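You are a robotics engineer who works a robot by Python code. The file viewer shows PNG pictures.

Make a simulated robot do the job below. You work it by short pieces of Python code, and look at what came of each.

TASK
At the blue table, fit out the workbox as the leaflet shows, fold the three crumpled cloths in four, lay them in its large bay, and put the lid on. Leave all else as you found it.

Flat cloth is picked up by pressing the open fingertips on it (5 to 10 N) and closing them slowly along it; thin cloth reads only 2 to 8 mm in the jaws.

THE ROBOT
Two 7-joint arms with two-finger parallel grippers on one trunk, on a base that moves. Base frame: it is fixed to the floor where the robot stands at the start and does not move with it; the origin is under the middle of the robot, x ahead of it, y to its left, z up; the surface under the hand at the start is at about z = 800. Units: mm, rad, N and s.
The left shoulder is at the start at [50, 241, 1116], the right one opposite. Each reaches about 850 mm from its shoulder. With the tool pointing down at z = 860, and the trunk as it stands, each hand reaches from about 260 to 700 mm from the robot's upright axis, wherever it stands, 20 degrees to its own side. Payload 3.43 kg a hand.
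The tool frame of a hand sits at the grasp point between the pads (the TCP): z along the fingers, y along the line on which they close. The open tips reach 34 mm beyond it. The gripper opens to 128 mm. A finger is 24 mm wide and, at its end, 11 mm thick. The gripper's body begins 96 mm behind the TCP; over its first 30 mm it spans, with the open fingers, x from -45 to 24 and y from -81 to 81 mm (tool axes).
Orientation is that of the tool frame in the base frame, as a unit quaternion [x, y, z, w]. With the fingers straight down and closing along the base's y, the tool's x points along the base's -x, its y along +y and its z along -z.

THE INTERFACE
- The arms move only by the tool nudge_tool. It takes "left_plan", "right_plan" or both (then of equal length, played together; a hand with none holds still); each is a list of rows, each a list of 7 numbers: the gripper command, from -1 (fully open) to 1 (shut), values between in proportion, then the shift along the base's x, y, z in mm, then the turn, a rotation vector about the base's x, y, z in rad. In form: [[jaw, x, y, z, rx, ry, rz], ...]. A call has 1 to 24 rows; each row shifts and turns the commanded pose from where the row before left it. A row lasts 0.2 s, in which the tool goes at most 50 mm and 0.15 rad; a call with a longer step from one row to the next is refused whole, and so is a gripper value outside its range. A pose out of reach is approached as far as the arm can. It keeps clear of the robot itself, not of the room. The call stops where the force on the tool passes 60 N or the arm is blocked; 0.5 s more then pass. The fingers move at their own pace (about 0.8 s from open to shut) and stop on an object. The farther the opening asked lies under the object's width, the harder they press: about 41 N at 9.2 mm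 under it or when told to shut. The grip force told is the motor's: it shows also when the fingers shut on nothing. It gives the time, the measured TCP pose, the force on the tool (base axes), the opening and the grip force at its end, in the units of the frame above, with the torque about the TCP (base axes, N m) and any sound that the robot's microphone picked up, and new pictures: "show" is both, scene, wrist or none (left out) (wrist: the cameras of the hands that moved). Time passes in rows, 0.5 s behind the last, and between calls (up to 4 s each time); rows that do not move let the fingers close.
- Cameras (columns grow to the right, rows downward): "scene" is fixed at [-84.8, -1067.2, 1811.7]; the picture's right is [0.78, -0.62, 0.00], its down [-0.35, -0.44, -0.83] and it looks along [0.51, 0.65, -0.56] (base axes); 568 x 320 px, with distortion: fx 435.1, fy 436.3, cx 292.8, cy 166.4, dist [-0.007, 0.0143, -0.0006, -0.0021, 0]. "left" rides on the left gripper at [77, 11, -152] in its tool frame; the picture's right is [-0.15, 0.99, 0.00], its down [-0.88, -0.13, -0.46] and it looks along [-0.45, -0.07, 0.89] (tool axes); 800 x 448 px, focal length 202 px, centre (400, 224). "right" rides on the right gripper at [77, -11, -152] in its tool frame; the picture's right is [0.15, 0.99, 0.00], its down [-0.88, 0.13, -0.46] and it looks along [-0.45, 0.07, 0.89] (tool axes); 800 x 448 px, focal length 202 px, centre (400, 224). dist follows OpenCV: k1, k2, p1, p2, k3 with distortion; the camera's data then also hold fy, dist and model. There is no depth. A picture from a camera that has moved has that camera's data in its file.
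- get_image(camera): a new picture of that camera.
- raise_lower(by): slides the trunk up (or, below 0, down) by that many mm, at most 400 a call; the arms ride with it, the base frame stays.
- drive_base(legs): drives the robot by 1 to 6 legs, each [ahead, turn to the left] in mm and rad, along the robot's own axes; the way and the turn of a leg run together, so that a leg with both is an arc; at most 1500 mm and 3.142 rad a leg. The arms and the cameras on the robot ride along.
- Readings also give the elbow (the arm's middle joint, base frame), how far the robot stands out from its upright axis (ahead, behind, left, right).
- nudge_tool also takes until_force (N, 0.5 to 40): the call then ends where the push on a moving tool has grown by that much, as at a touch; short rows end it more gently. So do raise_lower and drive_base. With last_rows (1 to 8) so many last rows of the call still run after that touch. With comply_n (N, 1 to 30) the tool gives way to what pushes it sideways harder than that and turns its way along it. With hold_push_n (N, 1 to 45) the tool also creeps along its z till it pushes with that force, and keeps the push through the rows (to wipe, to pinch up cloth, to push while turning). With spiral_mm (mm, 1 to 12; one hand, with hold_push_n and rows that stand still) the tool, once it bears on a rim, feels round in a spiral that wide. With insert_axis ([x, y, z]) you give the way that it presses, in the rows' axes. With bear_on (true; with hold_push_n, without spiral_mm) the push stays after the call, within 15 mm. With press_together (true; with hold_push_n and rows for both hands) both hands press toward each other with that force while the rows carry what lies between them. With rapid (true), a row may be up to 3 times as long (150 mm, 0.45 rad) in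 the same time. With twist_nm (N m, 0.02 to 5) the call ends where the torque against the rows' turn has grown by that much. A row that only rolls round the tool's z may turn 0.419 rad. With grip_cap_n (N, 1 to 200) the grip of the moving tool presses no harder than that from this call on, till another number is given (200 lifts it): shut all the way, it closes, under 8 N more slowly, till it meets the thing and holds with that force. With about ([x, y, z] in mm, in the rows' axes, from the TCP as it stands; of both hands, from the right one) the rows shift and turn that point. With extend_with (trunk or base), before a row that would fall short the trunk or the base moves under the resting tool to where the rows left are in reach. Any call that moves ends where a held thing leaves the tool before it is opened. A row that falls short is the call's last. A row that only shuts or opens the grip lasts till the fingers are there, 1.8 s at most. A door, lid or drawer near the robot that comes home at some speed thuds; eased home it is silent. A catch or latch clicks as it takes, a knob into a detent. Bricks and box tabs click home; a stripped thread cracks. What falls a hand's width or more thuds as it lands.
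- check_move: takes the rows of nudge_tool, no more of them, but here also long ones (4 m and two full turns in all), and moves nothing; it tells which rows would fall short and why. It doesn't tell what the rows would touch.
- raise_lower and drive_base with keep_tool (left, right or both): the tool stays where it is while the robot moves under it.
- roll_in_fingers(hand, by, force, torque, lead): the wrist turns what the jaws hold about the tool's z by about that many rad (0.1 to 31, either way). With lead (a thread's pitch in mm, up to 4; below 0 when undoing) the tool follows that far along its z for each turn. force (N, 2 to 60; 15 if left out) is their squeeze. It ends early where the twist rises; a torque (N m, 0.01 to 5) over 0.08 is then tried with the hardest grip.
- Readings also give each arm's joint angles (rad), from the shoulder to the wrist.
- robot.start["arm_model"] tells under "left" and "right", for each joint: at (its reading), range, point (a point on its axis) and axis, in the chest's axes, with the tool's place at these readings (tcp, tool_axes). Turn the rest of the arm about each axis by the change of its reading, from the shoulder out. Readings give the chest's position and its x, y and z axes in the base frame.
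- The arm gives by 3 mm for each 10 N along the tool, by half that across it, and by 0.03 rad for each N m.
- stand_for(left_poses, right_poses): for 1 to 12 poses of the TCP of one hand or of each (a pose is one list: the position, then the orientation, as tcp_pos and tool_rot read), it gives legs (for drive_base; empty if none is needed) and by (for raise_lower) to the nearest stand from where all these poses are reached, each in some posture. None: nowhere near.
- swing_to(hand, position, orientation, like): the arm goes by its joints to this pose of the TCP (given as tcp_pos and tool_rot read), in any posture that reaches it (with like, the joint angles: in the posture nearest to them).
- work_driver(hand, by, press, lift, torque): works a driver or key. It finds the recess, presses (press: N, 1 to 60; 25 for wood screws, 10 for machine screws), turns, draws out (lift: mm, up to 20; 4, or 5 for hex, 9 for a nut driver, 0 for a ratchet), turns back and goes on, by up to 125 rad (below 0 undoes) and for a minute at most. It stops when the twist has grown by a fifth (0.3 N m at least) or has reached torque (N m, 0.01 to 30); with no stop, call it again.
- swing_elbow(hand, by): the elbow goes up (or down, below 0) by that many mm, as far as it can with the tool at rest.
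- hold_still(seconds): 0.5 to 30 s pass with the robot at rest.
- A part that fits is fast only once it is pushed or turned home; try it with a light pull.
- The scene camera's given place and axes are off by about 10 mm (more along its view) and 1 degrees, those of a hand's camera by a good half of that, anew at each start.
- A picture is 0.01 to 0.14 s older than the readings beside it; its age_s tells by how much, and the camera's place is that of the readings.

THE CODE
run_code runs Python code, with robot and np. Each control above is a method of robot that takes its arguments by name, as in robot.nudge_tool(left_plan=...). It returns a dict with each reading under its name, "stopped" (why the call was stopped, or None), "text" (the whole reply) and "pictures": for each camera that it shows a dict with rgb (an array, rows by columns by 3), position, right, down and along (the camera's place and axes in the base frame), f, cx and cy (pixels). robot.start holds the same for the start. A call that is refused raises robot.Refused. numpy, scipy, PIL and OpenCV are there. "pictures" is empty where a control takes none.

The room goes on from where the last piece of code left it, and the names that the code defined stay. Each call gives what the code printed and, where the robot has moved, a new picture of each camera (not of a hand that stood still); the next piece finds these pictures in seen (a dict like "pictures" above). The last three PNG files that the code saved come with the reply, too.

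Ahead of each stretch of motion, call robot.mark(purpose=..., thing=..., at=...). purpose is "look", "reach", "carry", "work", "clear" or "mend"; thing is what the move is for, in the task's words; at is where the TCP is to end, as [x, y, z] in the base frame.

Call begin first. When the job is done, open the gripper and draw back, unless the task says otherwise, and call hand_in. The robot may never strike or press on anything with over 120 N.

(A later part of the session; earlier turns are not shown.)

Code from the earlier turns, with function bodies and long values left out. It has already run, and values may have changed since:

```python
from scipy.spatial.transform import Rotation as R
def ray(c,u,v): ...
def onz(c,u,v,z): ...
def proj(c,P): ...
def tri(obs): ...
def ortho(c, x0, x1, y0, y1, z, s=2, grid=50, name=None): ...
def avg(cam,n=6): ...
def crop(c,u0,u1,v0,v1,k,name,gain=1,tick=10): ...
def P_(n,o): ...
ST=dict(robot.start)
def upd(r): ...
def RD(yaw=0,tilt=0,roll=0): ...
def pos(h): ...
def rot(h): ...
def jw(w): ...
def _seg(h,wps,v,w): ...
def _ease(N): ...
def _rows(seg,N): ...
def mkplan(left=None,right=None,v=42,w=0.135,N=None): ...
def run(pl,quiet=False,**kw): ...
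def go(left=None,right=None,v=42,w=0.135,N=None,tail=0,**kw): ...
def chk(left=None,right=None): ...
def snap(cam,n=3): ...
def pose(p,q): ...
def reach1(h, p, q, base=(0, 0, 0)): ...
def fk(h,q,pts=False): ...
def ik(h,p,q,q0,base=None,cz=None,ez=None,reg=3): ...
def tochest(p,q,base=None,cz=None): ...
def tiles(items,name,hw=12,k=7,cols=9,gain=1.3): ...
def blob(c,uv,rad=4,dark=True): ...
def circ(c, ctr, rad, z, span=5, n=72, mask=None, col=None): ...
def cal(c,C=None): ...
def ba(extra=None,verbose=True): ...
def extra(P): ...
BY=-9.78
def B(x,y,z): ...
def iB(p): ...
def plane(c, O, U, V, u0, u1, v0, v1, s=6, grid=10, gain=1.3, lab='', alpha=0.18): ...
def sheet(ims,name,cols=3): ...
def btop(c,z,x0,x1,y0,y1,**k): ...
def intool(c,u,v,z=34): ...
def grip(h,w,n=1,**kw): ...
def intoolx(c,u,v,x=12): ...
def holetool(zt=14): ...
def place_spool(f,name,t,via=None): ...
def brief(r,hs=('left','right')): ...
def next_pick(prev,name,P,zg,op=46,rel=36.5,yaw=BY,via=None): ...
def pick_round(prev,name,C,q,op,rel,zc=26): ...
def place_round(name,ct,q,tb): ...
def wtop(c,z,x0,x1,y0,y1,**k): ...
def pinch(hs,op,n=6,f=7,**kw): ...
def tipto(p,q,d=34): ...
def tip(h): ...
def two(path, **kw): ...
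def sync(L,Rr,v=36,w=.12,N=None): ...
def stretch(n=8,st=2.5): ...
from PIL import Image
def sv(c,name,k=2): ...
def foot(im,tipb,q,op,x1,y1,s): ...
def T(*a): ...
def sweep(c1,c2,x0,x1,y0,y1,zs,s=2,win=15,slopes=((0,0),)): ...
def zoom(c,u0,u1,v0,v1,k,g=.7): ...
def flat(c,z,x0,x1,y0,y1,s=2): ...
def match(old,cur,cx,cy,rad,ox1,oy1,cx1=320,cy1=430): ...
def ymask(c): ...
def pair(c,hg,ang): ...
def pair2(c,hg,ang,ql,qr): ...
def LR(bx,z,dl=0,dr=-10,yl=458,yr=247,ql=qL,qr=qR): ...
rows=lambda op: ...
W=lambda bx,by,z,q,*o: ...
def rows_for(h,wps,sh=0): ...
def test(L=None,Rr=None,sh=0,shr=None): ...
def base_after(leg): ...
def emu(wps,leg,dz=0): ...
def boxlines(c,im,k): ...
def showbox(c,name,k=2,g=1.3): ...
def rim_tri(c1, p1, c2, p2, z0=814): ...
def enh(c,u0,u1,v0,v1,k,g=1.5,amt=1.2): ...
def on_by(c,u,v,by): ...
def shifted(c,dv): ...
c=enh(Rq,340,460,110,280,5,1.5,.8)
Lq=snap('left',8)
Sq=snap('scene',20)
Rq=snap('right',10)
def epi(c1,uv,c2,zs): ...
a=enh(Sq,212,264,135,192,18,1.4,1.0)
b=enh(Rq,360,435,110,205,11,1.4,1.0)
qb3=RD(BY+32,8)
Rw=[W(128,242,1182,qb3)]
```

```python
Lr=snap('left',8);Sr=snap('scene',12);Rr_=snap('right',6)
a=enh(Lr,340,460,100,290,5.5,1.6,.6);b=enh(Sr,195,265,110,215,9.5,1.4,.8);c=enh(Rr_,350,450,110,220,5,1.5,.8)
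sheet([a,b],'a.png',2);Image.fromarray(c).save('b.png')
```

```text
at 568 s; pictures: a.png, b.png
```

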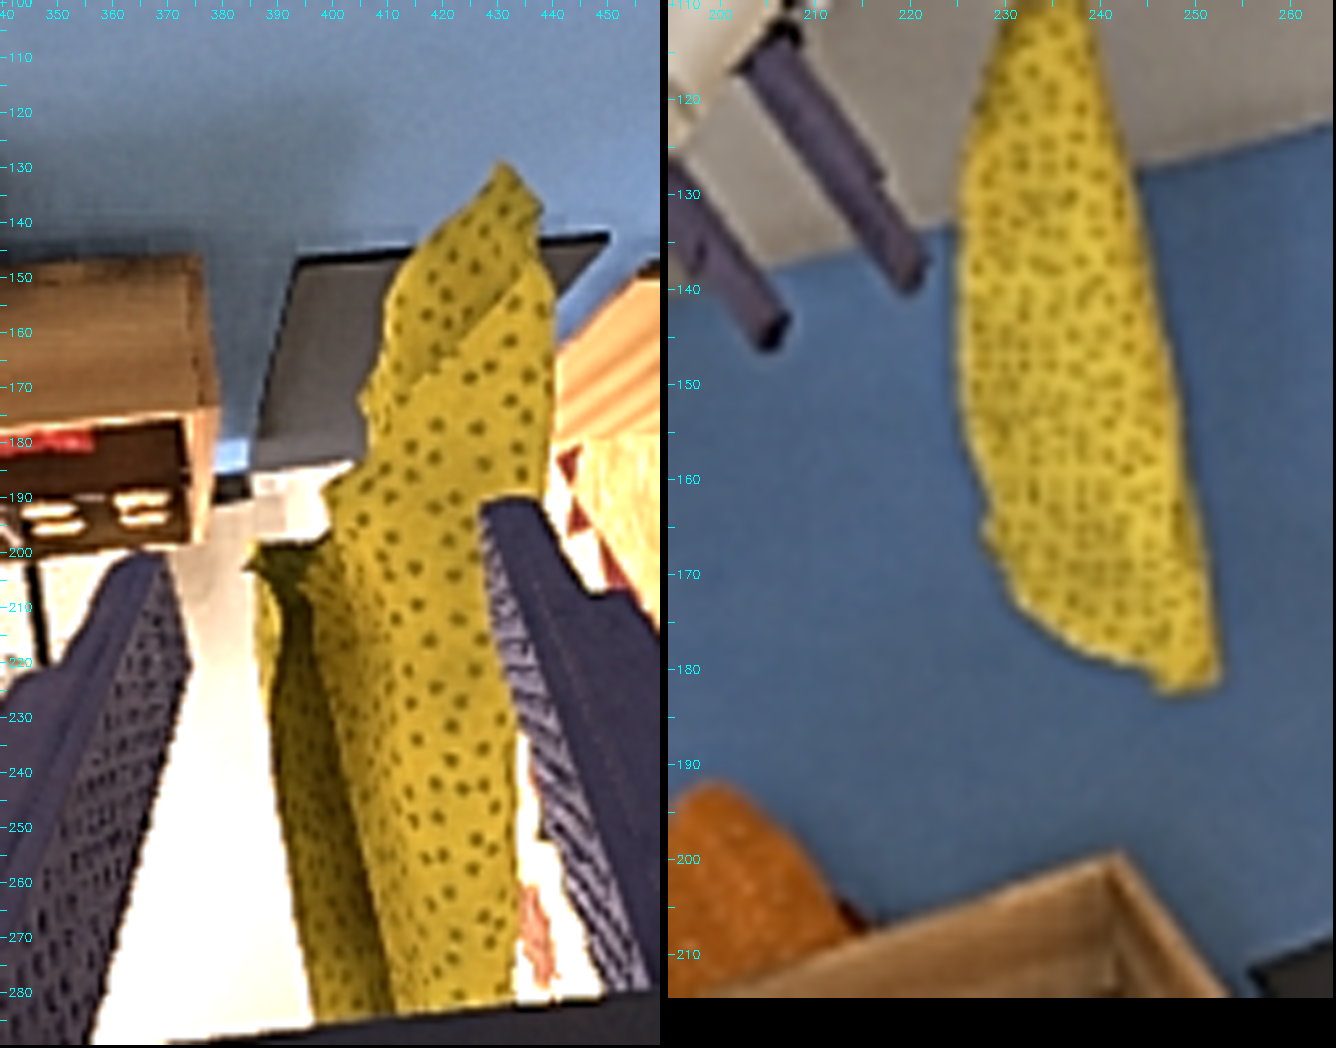

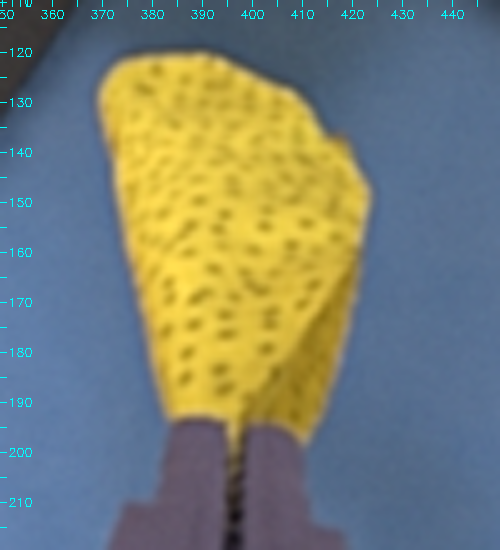

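```python
Lr=snap('left',16);Sr=snap('scene',16);Rr_=snap('right',8)
def turned(c,ang,about,dv=0):
    Rz=R.from_euler('z',ang,degrees=True);d=dict(c)
    d['position']=Rz.apply(np.array(c['position'])-about)+about+dv
    for k in('right','down','along'): d[k]=Rz.apply(c[k])
    return d
tq=np.array(Rq['tcp'])+Rq['rot'].apply([0,0,34]);tr=tip('right')
Lq_t=turned(Lq,-58.2,tq,tr-tq);Sq_t=turned(Sq,-58.2,tq,tr-tq)
for nm,uv in(('A',(398.5,189)),('B',(396,199.5)),('Y2',(385,202)),('C',(405,172)),('D',(390,215))):
    print(nm)
    for by in(260,275,290,305,320):
        p=on_by(Lr,*uv,by);P=B(*p);print('   ',p.round(),[proj(cal(c),P).round(1).tolist() for c in(Rr_,Sr,Lq_t,Sq_t)],round(float(np.linalg.norm(P-tr))))
a=enh(Lr,375,440,160,250,12,1.9,.8);b=enh(Lq,355,420,140,230,12,1.7,.8)
sheet([a,b],'a.png',2)
```

```text
A
    [125. 260. 922.] [[407.8, 145.0], [236.4, 170.5], [390.0, 188.9], [234.1, 174.1]] 260
    [123. 275. 925.] [[413.9, 149.4], [234.1, 167.9], [382.6, 190.7], [229.8, 173.6]] 259
    [120. 290. 928.] [[420.0, 153.8], [231.9, 165.3], [375.0, 192.6], [225.4, 173.2]] 258
    [118. 305. 931.] [[426.1, 158.1], [229.7, 162.8], [366.9, 194.6], [221.0, 172.8]] 259
    [116. 320. 934.] [[432.0, 162.4], [227.5, 160.3], [358.5, 196.6], [216.6, 172.3]] 260
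B
    [118. 260. 940.] [[410.2, 144.7], [234.2, 166.9], [389.1, 199.4], [233.4, 171.1]] 243
    [116. 275. 942.] [[416.5, 149.3], [232.0, 164.5], [381.9, 201.0], [229.0, 170.8]] 242
    [114. 290. 944.] [[422.7, 153.8], [229.9, 162.1], [374.3, 202.6], [224.6, 170.5]] 243
    [112. 305. 947.] [[428.8, 158.3], [227.7, 159.7], [366.4, 204.3], [220.2, 170.2]] 244
    [110. 320. 949.] [[434.8, 162.7], [225.6, 157.3], [358.1, 206.1], [215.8, 169.9]] 246
Y2
    [ 98. 260. 942.] [[417.0, 136.9], [229.0, 168.0], [383.2, 202.6], [232.4, 173.8]] 242
    [ 97. 275. 944.] [[423.1, 142.0], [227.1, 165.5], [376.4, 204.0], [228.0, 173.4]] 242
    [ 96. 290. 946.] [[429.1, 147.1], [225.2, 163.0], [369.2, 205.5], [223.7, 173.0]] 242
    [ 95. 305. 948.] [[435.0, 152.0], [223.3, 160.5], [361.7, 207.1], [219.3, 172.5]] 244
    [ 94. 320. 951.] [[440.8, 156.9], [221.4, 158.1], [353.8, 208.7], [214.9, 172.1]] 246
C
    [141. 260. 893.] [[403.0, 147.2], [241.0, 175.7], [393.0, 170.5], [235.5, 178.0]] 289
    [138. 275. 898.] [[408.9, 151.2], [238.5, 172.9], [385.4, 172.8], [231.1, 177.4]] 286
    [135. 290. 902.] [[414.9, 155.2], [236.1, 170.1], [377.4, 175.1], [226.8, 176.8]] 284
    [132. 305. 906.] [[420.8, 159.2], [233.7, 167.4], [369.1, 177.6], [222.4, 176.3]] 283
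    [129. 320. 910.] [[426.7, 163.2], [231.3, 164.6], [360.4, 180.3], [218.0, 175.7]] 282
D
    [104. 260. 965.] [[415.6, 142.3], [229.8, 162.0], [386.5, 214.4], [232.1, 167.4]] 218
    [103. 275. 966.] [[422.0, 147.3], [227.9, 159.8], [379.5, 215.6], [227.7, 167.2]] 219
    [101. 290. 968.] [[428.3, 152.3], [225.9, 157.6], [372.2, 216.8], [223.3, 167.1]] 221
    [100. 305. 969.] [[434.5, 157.1], [224.0, 155.4], [364.6, 218.2], [218.9, 166.9]] 224
    [ 99. 320. 970.] [[440.5, 161.9], [222.1, 153.3], [356.5, 219.6], [214.5, 166.8]] 227
at 568 s; pictures: a.png
```

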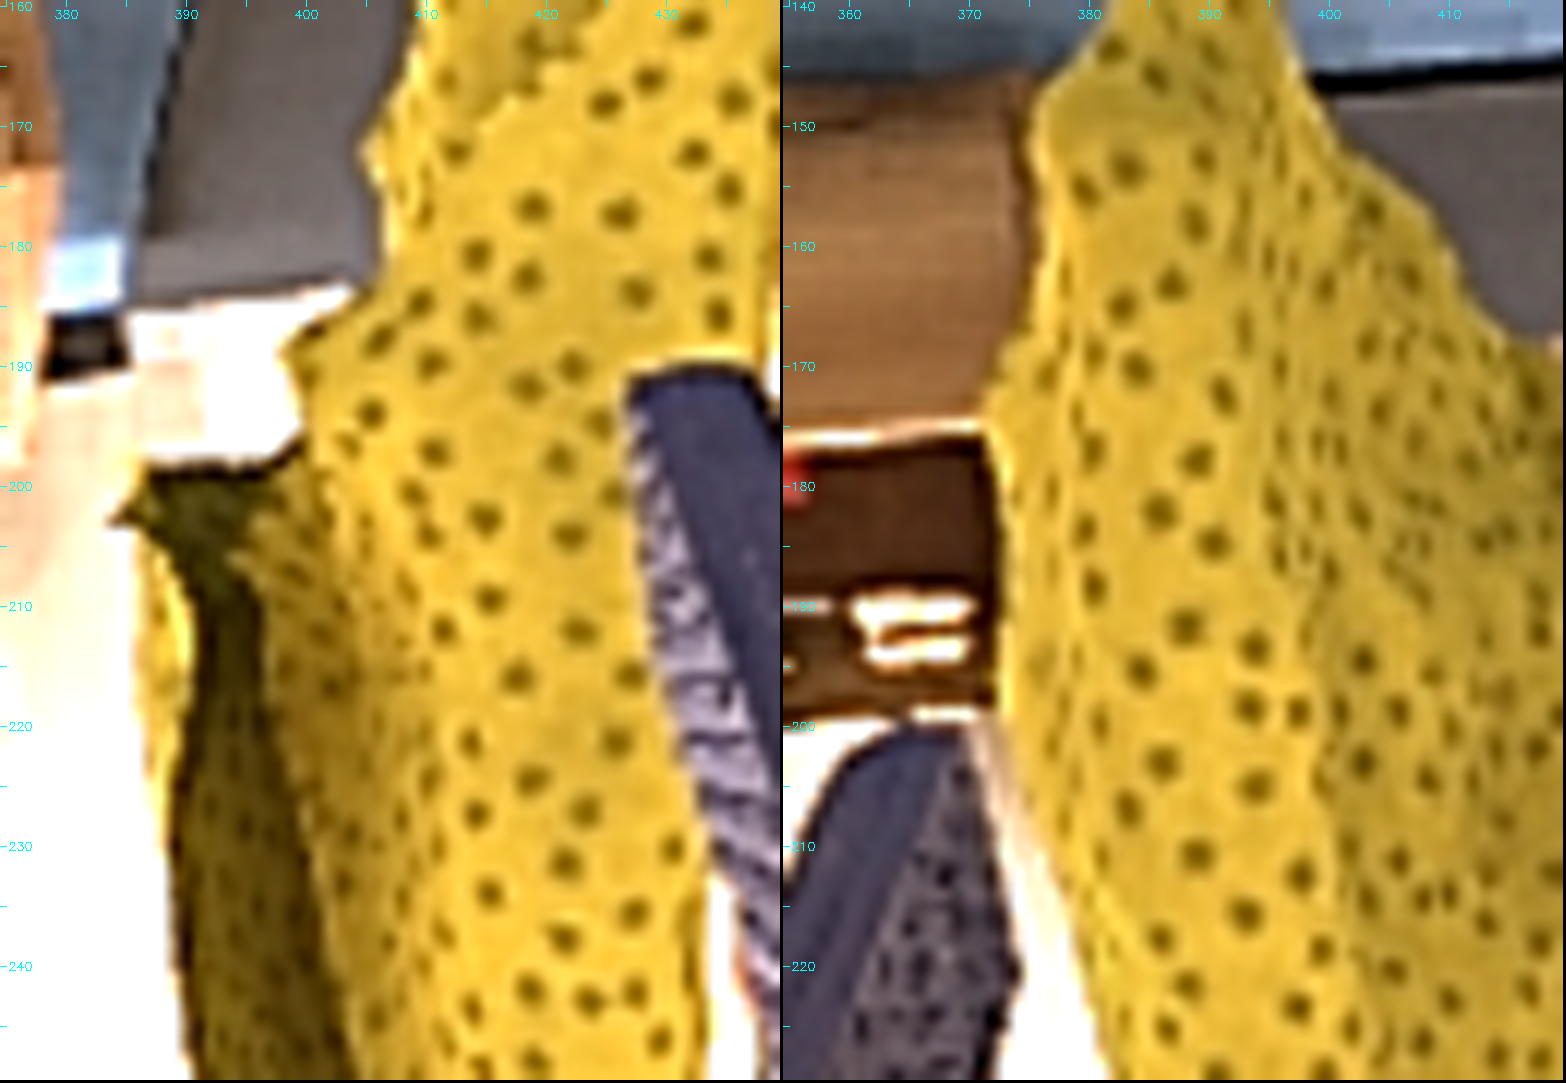

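```python
print(ST["right joints allow a turn about the tool's z of"],ST["left joints allow a turn about the tool's z of"])
for yw in(-10,-30,-45): print(yw,test(None,[W(128,242,1182,RD(BY+yw,8))])[:200])
for yw in(305,320,335):
    q2=RD(BY+yw,78);d=np.array([np.cos(np.radians(yw)),np.sin(np.radians(yw))]);c=np.array([170,265.])
    print(yw,test([(B(*(c-d*110),965),q2),(B(*c,950),q2)])[:220])
```

```text
[2.618, -3.665] [4.712, -1.571]
-10 every row is in reach
-30 every row is in reach
-45 right hand would fall short: row 1 (row 1: the arm would meet the robot's body; short by 1.0 mm and 0.157 rad; no clear posture reaches the last pose from here; it does with the base 100.0 mm ahead an
305 every row is in reach
320 every row is in reach
335 every row is in reach
at 568 s; pictures: scene
```

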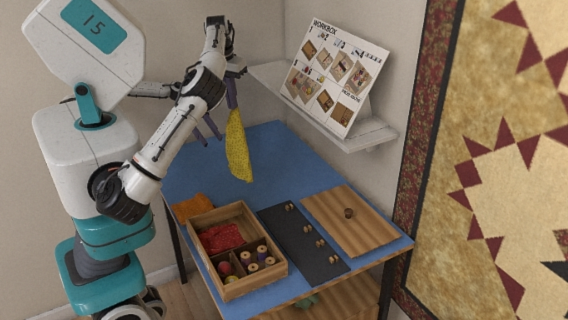

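```python
qb4=RD(BY-24,8);qD=RD(BY+305,76)
dD=np.array([np.cos(np.radians(305)),np.sin(np.radians(305))])
c4=np.array([128,242.])+R.from_euler('z',-56,degrees=True).apply([-8,50,0])[:2];print(c4)
Lw=[(tipto(B(*(c4-dD*58),945),qD),qD,56)]
Rw=[W(128,242,1190,qb4)]
print(test(Lw,Rw))
r=go(left=Lw,right=Rw,v=16,w=.08)
```

```text
[165.  276.6]
every row is in reach
left [552.4 146.8 953.1] ytr [-63.9  76.   -1. ] F [ 1.8  0.3 -0.1] open 57.1 grip 0.0 elb [ 239.  520. 1136.]
right [ 545.4   39.8 1223.6] ytr [-33.6   8.1   0.1] F [-0.2  1.7  0.1] open 1.7 grip 8.9 elb [ 336. -168. 1379.]
t 572.2 stopped:
at 572 s; pictures: scene, right, left
```

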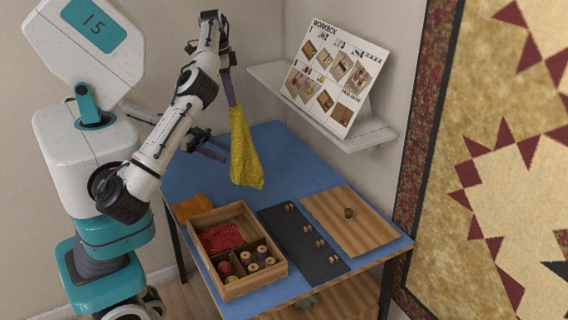

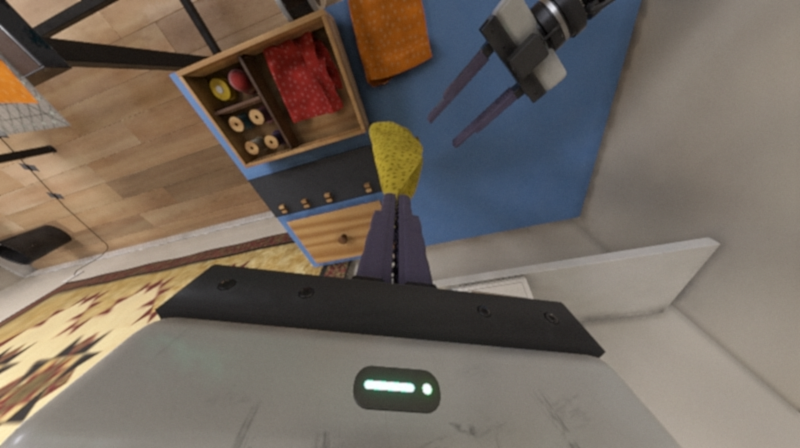

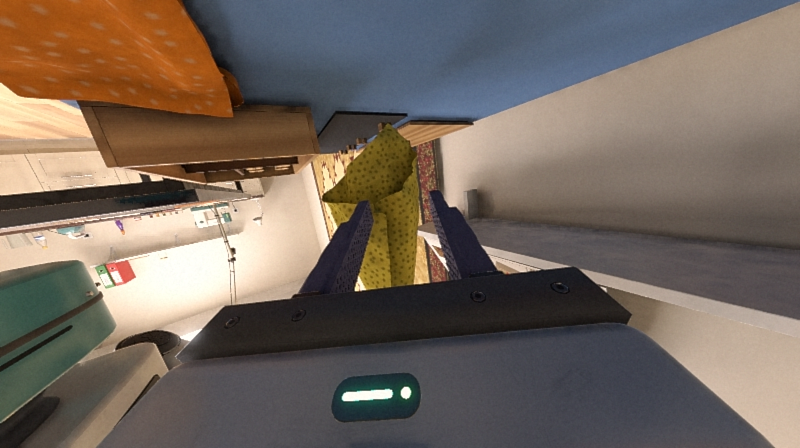

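```python
Ls=snap('left',12);Ss=snap('scene',12);Rs=snap('right',6)
a=enh(Ls,340,460,110,290,6,1.7,.6);b=enh(Ss,195,265,110,200,10,1.4,.8);c=enh(Rs,350,470,110,240,6,1.5,.8)
sheet([a,b],'a.png',2);Image.fromarray(c).save('b.png')
```

```text
at 572 s; pictures: a.png, b.png
```

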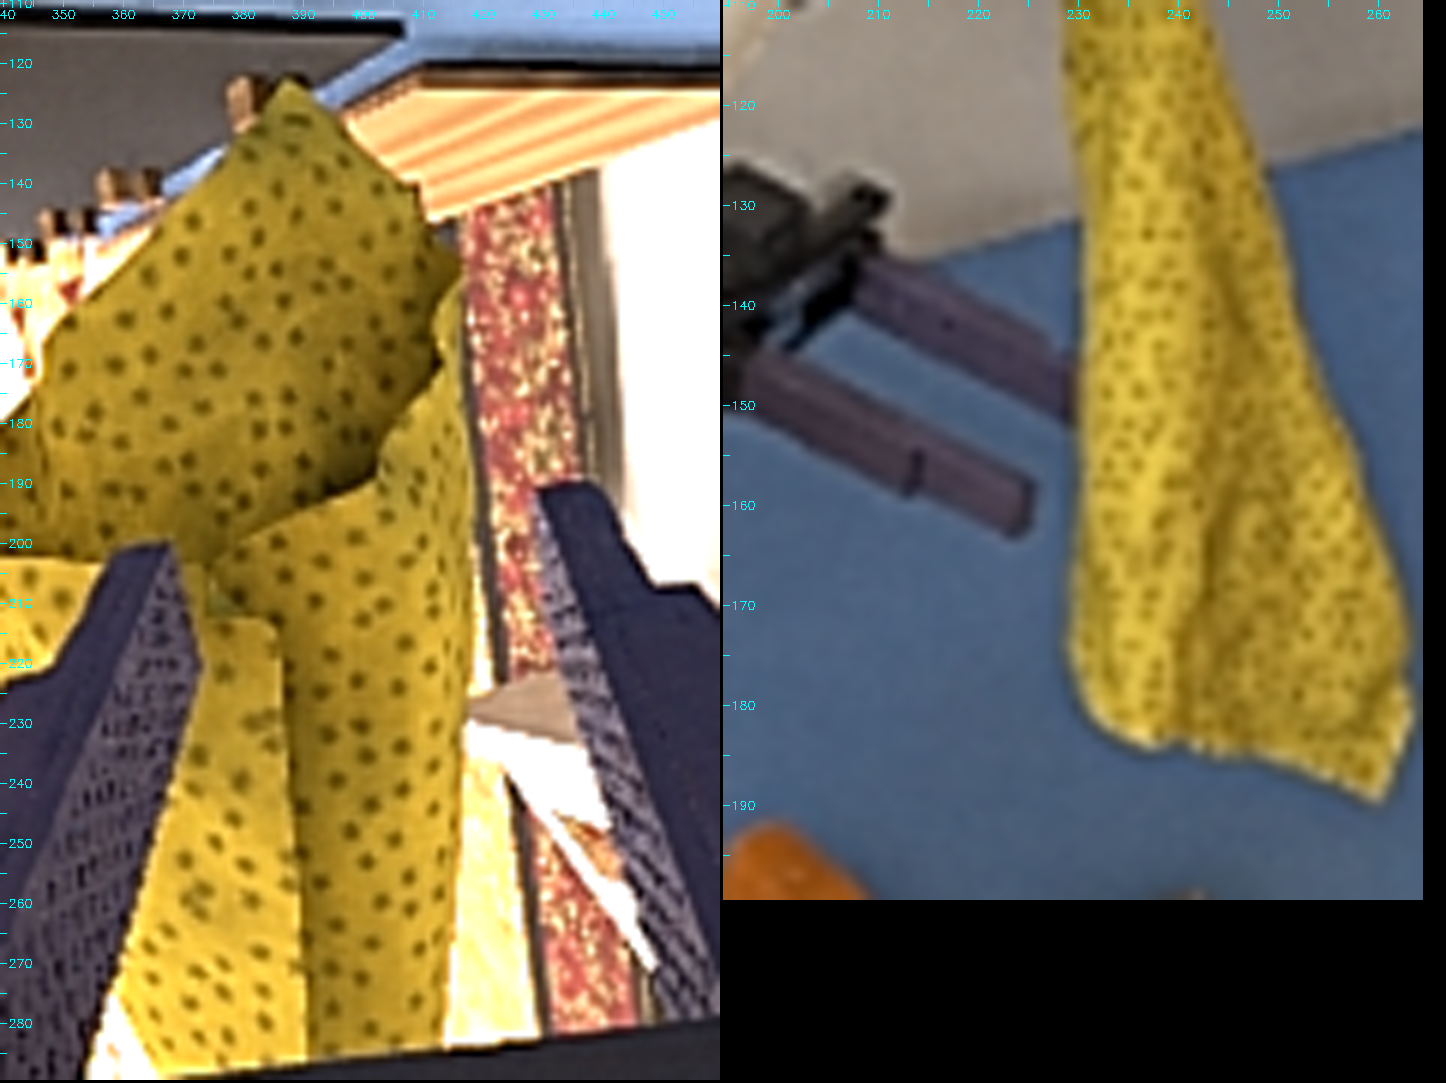

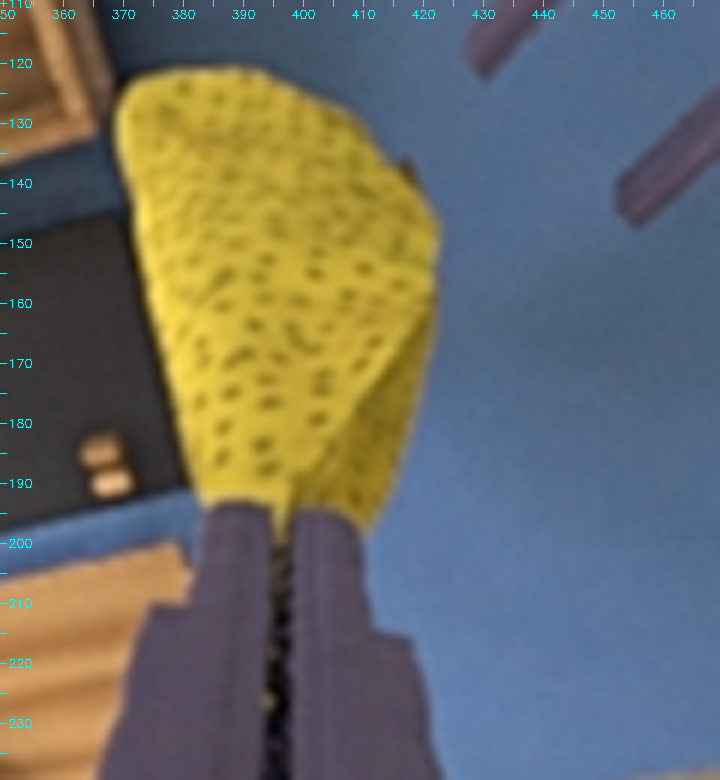

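```python
ts=tip('right');ang=-33.6-22.1
Lr_t=turned(Lr,ang,tr,ts-tr);Sr_t=turned(Sr,ang,tr,ts-tr)
for nm,a,b in(('Y2',(384,202),(385,213)),('Y2b',(386.5,198),(374,211)),('lip',(390.5,213),(387,226)),('edge',(390,245),(389.5,262)),('A',(398.5,189),(402.5,184)),('B1',(400,196),(402,190)),('B2',(394,206),(378,200)),('B3',(396,202),(384,197)),('C',(405,172),(412,166)),('Y1',(431,129),(388,122.5))):
    P,res=T((Lr_t,*a),(Ls,*b));print(nm,iB(P),np.round(res,1).tolist(),proj(cal(Rs),P).round(1),round(float(np.linalg.norm(P-ts))))
print(iB(ts),iB(tip('left')),iB(np.array(cal(Ls)['position'])))
a=enh(Lr,375,425,165,250,12,2.1,.8);b=enh(Ls,360,425,165,250,12,1.9,.8)
sheet([a,b],'a.png',2)
```

```text
Y2 [133.4 285.2 953.4] [[-0.1, 1.2], [0.0, -1.7]] [422.3 140.1] 240
Y2b [126.  273.2 947.7] [[-0.1, 2.6], [0.1, -3.8]] [415.2 137.1] 244
lip [136.9 277.2 972. ] [[-0.1, 0.6], [-0.0, -0.9]] [419.2 145.6] 221
edge [ 130.3  280.3 1021.4] [[0.5, -1.9], [0.4, 2.6]] [422.  149.1] 173
A [166.1 277.6 931.6] [[-0.2, -3.4], [-0.3, 4.3]] [421.2 154.3] 264
B1 [165.3 275.4 940.7] [[-0.2, -4.6], [-0.2, 5.7]] [420.4 155.5] 254
B2 [135.4 264.2 950. ] [[-0.1, -5.2], [0.2, 7.2]] [411.9 143.6] 241
B3 [143.5 265.9 946.1] [[-0.1, -4.4], [0.0, 5.9]] [413.6 147. ] 246
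C [184.4 277.  910.6] [[-0.4, -3.0], [-0.5, 3.7]] [422.  159.5] 287
Y1 [197.1 214.2 838.1] [[-0.2, -1.0], [-0.2, 1.1]] [397.6 161.5] 360
[ 128.2  242.1 1189.9] [131.4 323.6 944.9] [ 29.5 493.8 918.1]
at 572 s; pictures: a.png
```

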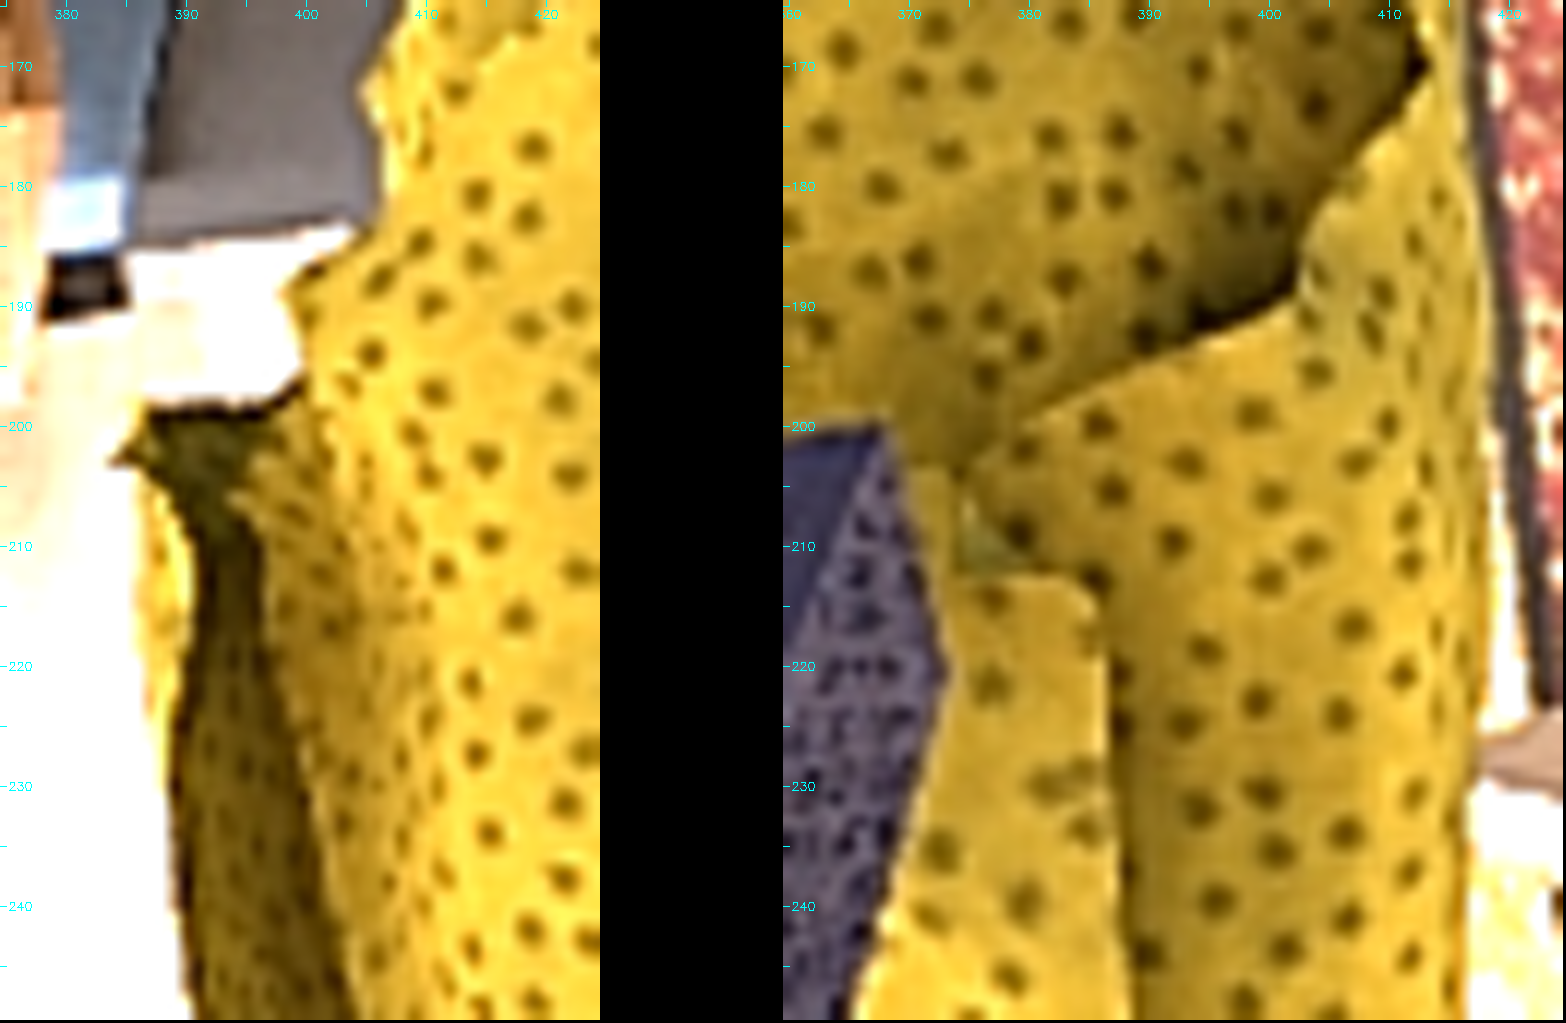

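```python
qb5=RD(BY+40,8);qD=RD(BY+298,76)
dD=np.array([np.cos(np.radians(298)),np.sin(np.radians(298))])
c2=np.array([128,242.])+R.from_euler('z',64,degrees=True).apply([6,40,0])[:2];print(c2)
Lw=[(tipto(B(*(c2-dD*48),962),qD),qD,46)]
Rw=[W(128,242,1190,qb5)]
print(test(Lw,Rw))
r=go(left=Lw,right=Rw,v=16,w=.08)
```

```text
[ 94.7 264.9]
every row is in reach
left [495.9 142.9 970.1] ytr [-72.   75.9   0.1] F [ 1.7  1.4 -1. ] open 45.9 grip 0.1 elb [ 215.  533. 1157.]
right [ 545.    33.5 1223.7] ytr [29.9  8.   0. ] F [-0.2  2.   0. ] open 1.7 grip 8.9 elb [ 351. -218. 1369.]
t 576.1 stopped:
at 576 s; pictures: scene, right, left
```

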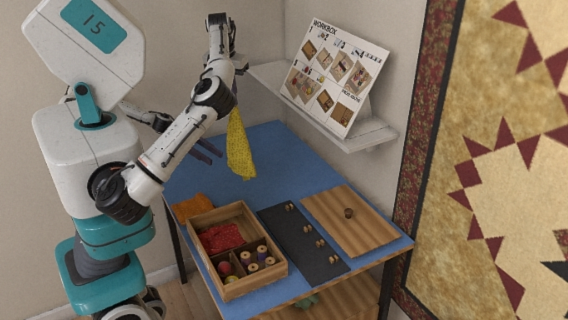

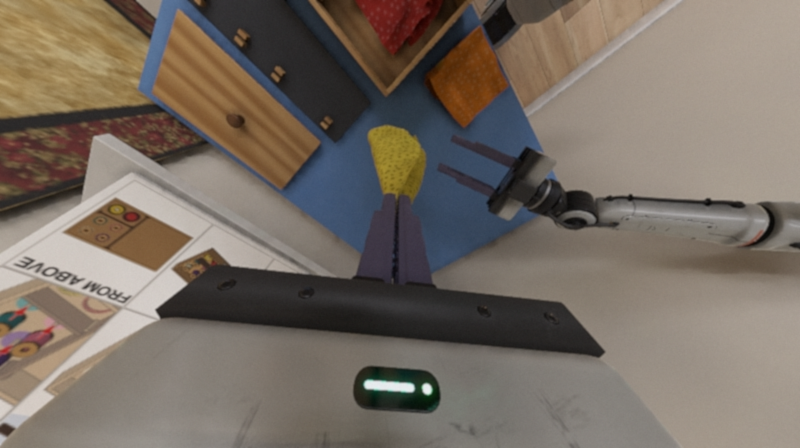

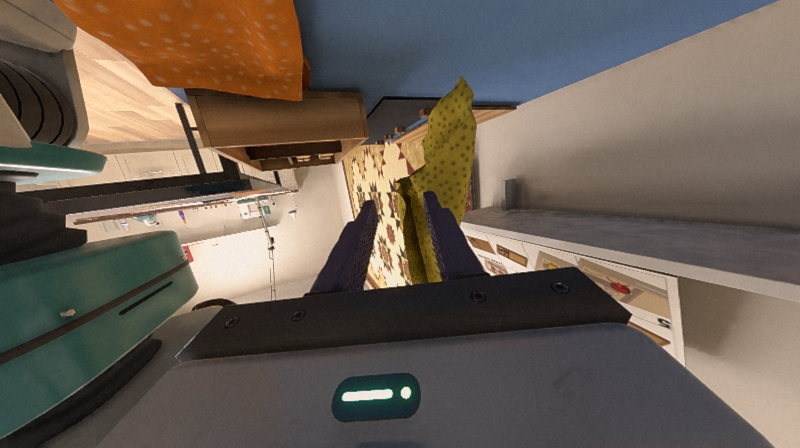

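```python
Lt=snap('left',12);St=snap('scene',12);Rt=snap('right',6)
a=enh(Lt,350,460,130,290,7,1.8,.6);b=enh(St,195,265,110,200,10,1.4,.8)
sheet([a,b],'a.png',2)
print(iB(tip('left')),iB(np.array(cal(Lt)['position'])))
```

```text
[ 72.9 308.1 961.8] [ -7.8 489.3 935.2]
at 576 s; pictures: a.png
```

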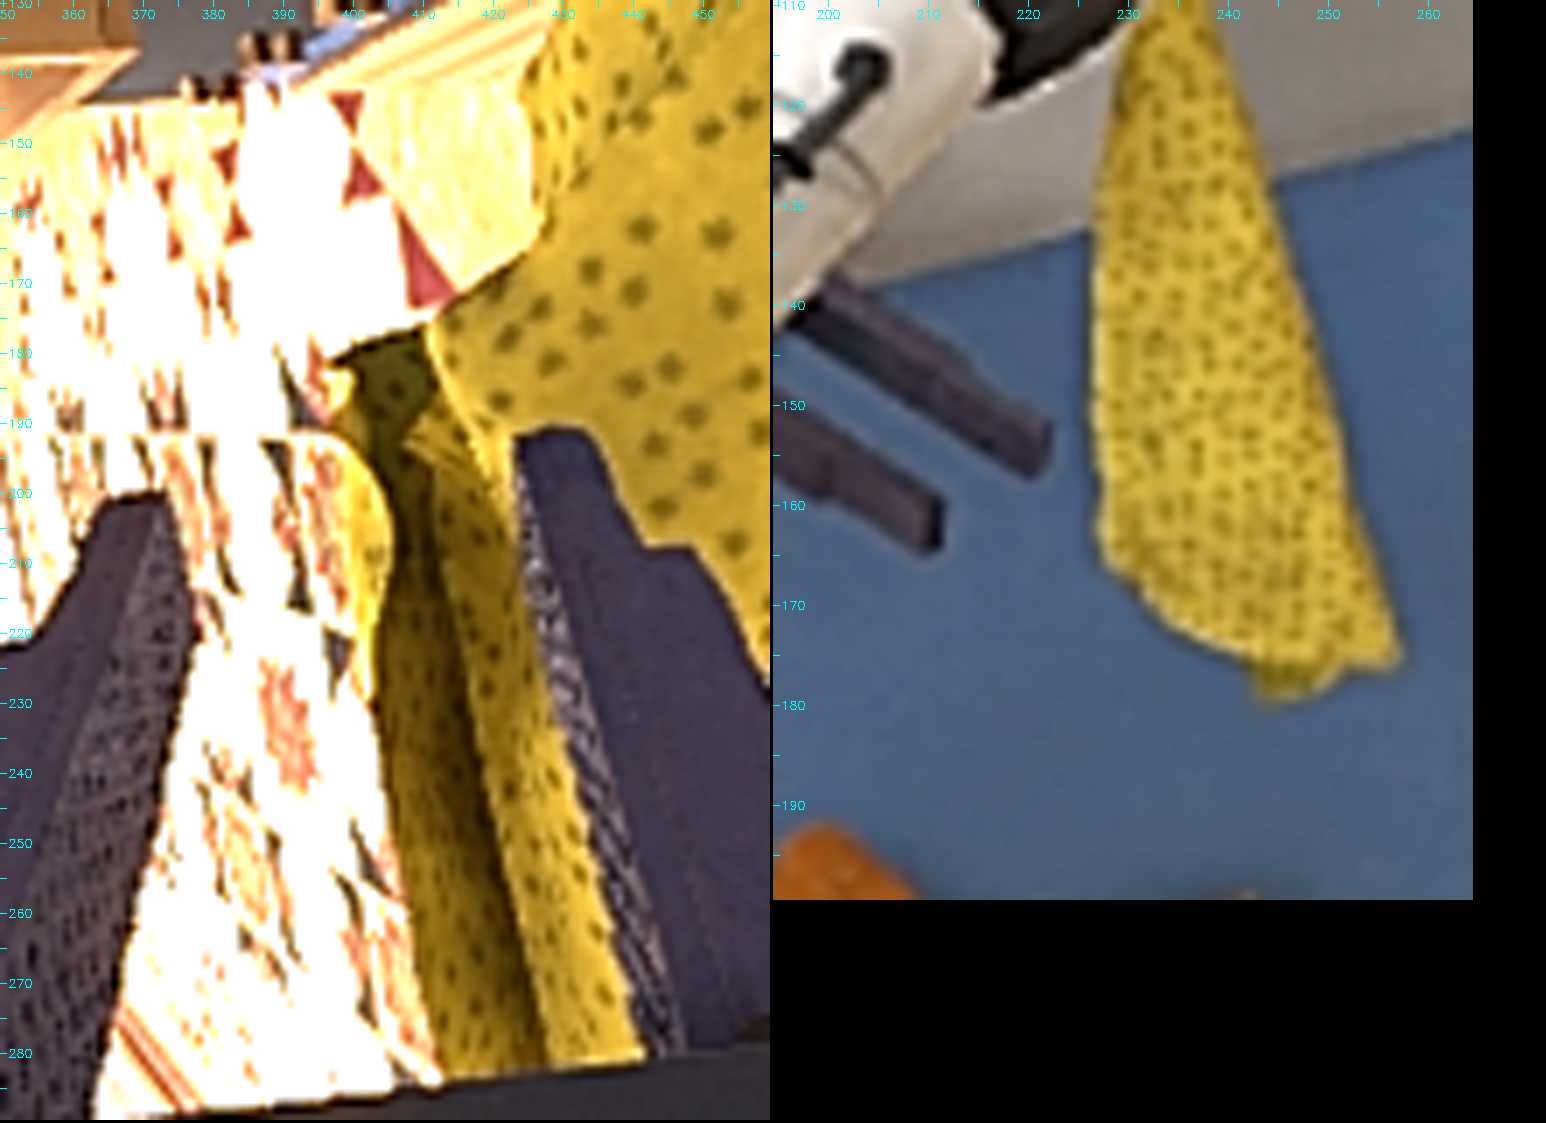

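```python
tt=tip('right');Ls_t=turned(Ls,29.9+33.6,ts,tt-ts);Lr_t=turned(Lr,29.9-22.1,tr,tt-tr)
tl=tip('left');ql=rot('left')
def loc(P): return ql.inv().apply(P-tl).round(1)
for nm,a,b,c in(('Y2',(395,192),(385,213),(384,202)),('Y2b',(396,182),(374,211),(386.5,198)),('lip',(405,204),(387,226),(390.5,213)),('edge',(403,230),(388,245),(389,230)),('Y4',(407,193),(375,204),(394,206)),('A',(411,176),(402.5,184),(398.5,189))):
    P,res=T((Lt,*a),(Ls_t,*b));print(nm,iB(P),loc(P),np.round(res,1).tolist(),proj(cal(St),P).round(1))
P,res=T((Lt,395,192),(St,227,164.5));print(iB(P),loc(P),res)
def on_tool_z(c,u,v,z):
    cc=cal(c);d=ray(cc,u,v);o=np.array(cc['position']);az=ql.apply([0,0,1]);return loc(o+d*(z-(o-tl)@az)/(d@az))
for uv in((395,192),(405,204),(403,230),(407,193),(412,202),(416,225),(411,176),(420,192),(423,192),(373,200)):
    print(uv,[on_tool_z(Lt,*uv,z).tolist() for z in(0,50,70)])
```

```text
Y2 [ 88.3 264.3 952.8] [-2.4 -6.9 46.7] [[0.0, 1.8], [-0.3, -1.8]] [225.6 165.6]
Y2b [ 96.3 252.2 945.5] [ 1.1 -5.5 62.4] [[0.0, 5.0], [-0.7, -5.2]] [229.1 168.4]
lip [ 99.1 264.  970.1] [-20.4   2.5  47.7] [[-0.1, 2.2], [-0.4, -2.2]] [228.  160.7]
edge [ 93.2 261.8 997.5] [-46.8  -3.7  40.2] [[0.1, -1.8], [0.6, 1.8]] [225.9 154.9]
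Y4 [109.9 254.  950.3] [-4.7  7.5 65.9] [[-0.2, -4.0], [0.8, 4.0]] [232.4 165.9]
A [ 99.4 290.1 930.5] [23.5 15.  35.1] [[-0.4, -4.3], [0.5, 3.9]] [226.4 166.3]
[ 91.8 262.9 953.3] [-3.6 -4.4 49.4] [array([2.2, 1.8]), array([-0.4,  0.9])]
(395, 192) [[14.8, -2.5, -0.0], [-1.2, -6.8, 50.0], [-7.6, -8.5, 70.0]]
(405, 204) [[1.2, 5.2, -0.0], [-18.5, 3.0, 50.0], [-26.3, 2.1, 70.0]]
(403, 230) [[-27.4, -1.1, -0.0], [-54.8, -5.0, 50.0], [-65.7, -6.6, 70.0]]
(407, 193) [[12.0, 8.7, -0.0], [-4.7, 7.4, 50.0], [-11.3, 6.9, 70.0]]
(412, 202) [[2.2, 12.2, 0.0], [-17.2, 11.9, 50.0], [-24.9, 11.8, 70.0]]
(416, 225) [[-23.6, 13.1, -0.0], [-49.9, 13.0, 50.0], [-60.4, 13.0, 70.0]]
(411, 176) [[27.6, 14.6, -0.0], [15.1, 15.0, 50.0], [10.1, 15.1, 70.0]]
(420, 192) [[11.1, 21.1, -0.0], [-5.8, 23.2, 50.0], [-12.6, 24.0, 70.0]]
(423, 192) [[10.7, 23.9, 0.0], [-6.4, 26.8, 50.0], [-13.2, 27.9, 70.0]]
(373, 200) [[10.0, -25.1, -0.0], [-7.2, -35.5, 50.0], [-14.1, -39.6, 70.0]]
at 576 s; pictures: none, as the robot has not moved
```

```python
p0=pos('left')
Lw=[(p0+ql.apply([-10,-4.5,22]),qD,22),(p0+ql.apply([-10,-4.5,40]),qD,22)]
r=go(left=Lw,v=12,quiet=True)
Lu0=snap('left',4)
r=go(left=[(p0+ql.apply([-10,-4.5,72]),qD,22)],v=10,quiet=True)
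Lu=snap('left',6);Su=snap('scene',8)
a=enh(Lu0,350,460,130,290,6,1.8,.6);b=enh(Lu,350,460,130,290,6,1.8,.6);c=enh(Su,205,265,130,200,9,1.4,.8)
sheet([a,b,c],'a.png',3);print(ST['left_opening'])
```

```text
22.1
at 580 s; pictures: scene, left, a.png
```

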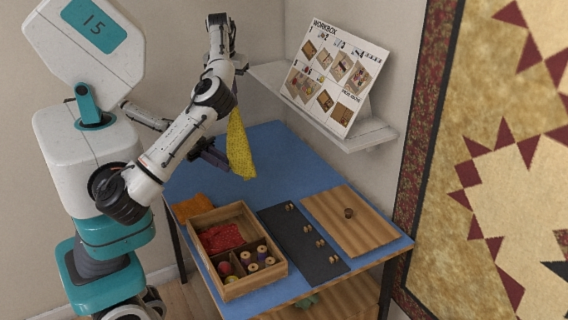

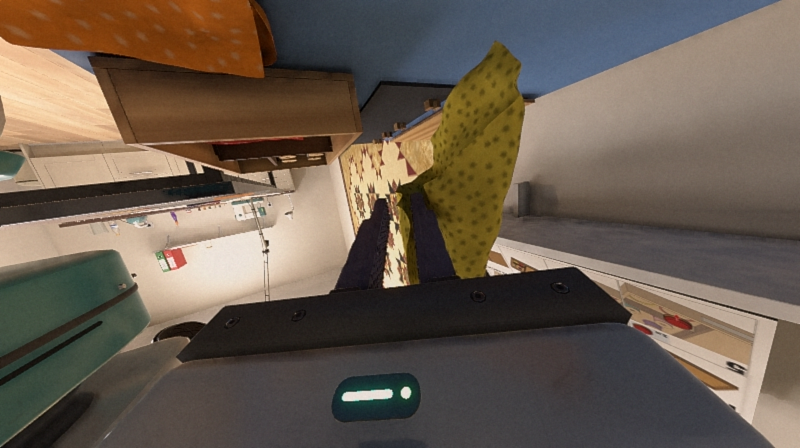

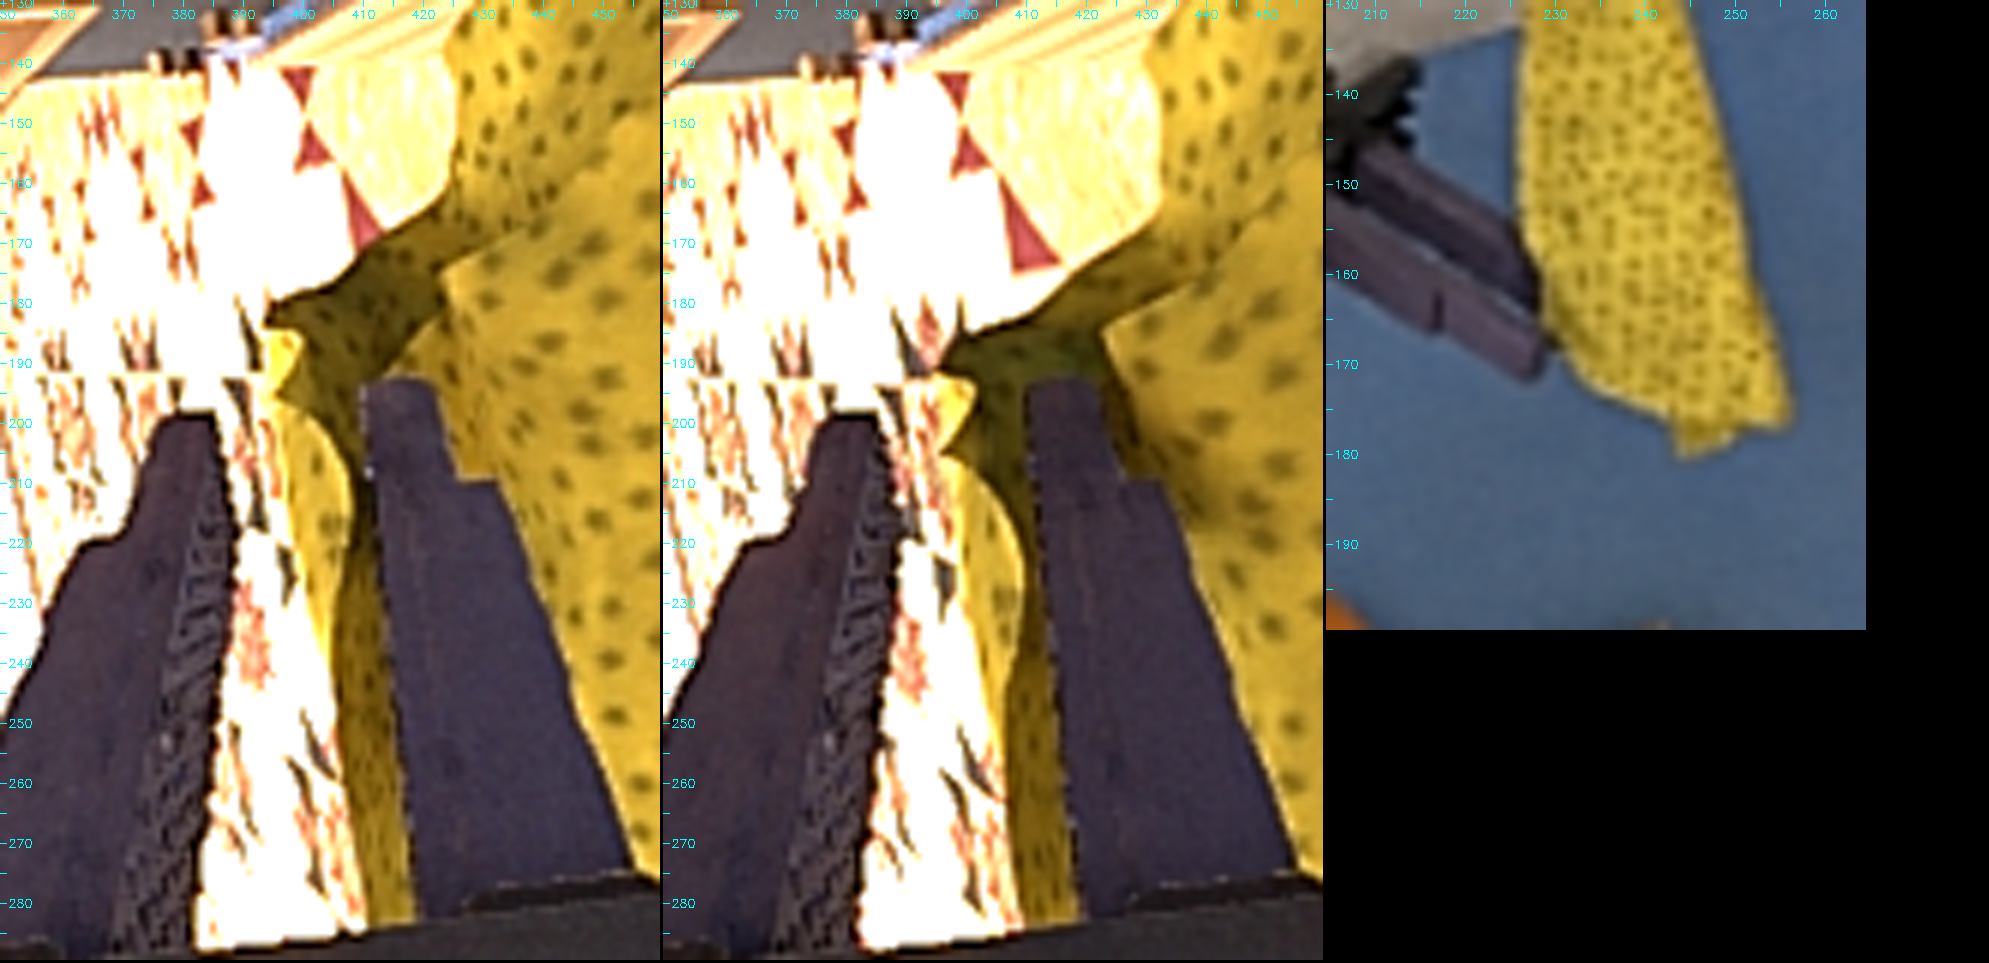

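```python
Lu=snap('left',8);Su=snap('scene',16);Ru=snap('right',8)
tl=tip('left');ql=rot('left');print(iB(tl))
for uv in((396,205),(409,224),(396,191)):
    print(uv,[(on_tool_z(Lu,*uv,z).tolist(),round(float(np.linalg.norm(tl+ql.apply(on_tool_z(Lu,*uv,z))-tip('right'))))) for z in(-24,-12,0,12)])
print('before',np.linalg.norm(B(90,263.5,953)-tip('right')))
a=enh(Ru,385,465,110,190,12,1.5,.8);c=enh(Su,210,245,145,185,24,1.4,.8)
sheet([a,c],'a.png',2)
```

```text
[102.6 241.5 954.2]
(396, 205) [([10.7, -1.2, -24.0], 245), ([6.0, -2.3, -12.0], 241), ([1.4, -3.4, 0.0], 239), ([-3.3, -4.5, 12.0], 237)]
(409, 224) [([-9.2, 7.4, -24.0], 224), ([-15.4, 6.9, -12.0], 219), ([-21.5, 6.4, 0.0], 216), ([-27.6, 6.0, 12.0], 212)]
(396, 191) [([23.0, 0.8, -24.0], 257), ([19.3, -0.1, -12.0], 254), ([15.5, -1.0, 0.0], 252), ([11.8, -2.0, 12.0], 251)]
before 241.1349349964127
at 580 s; pictures: a.png
```

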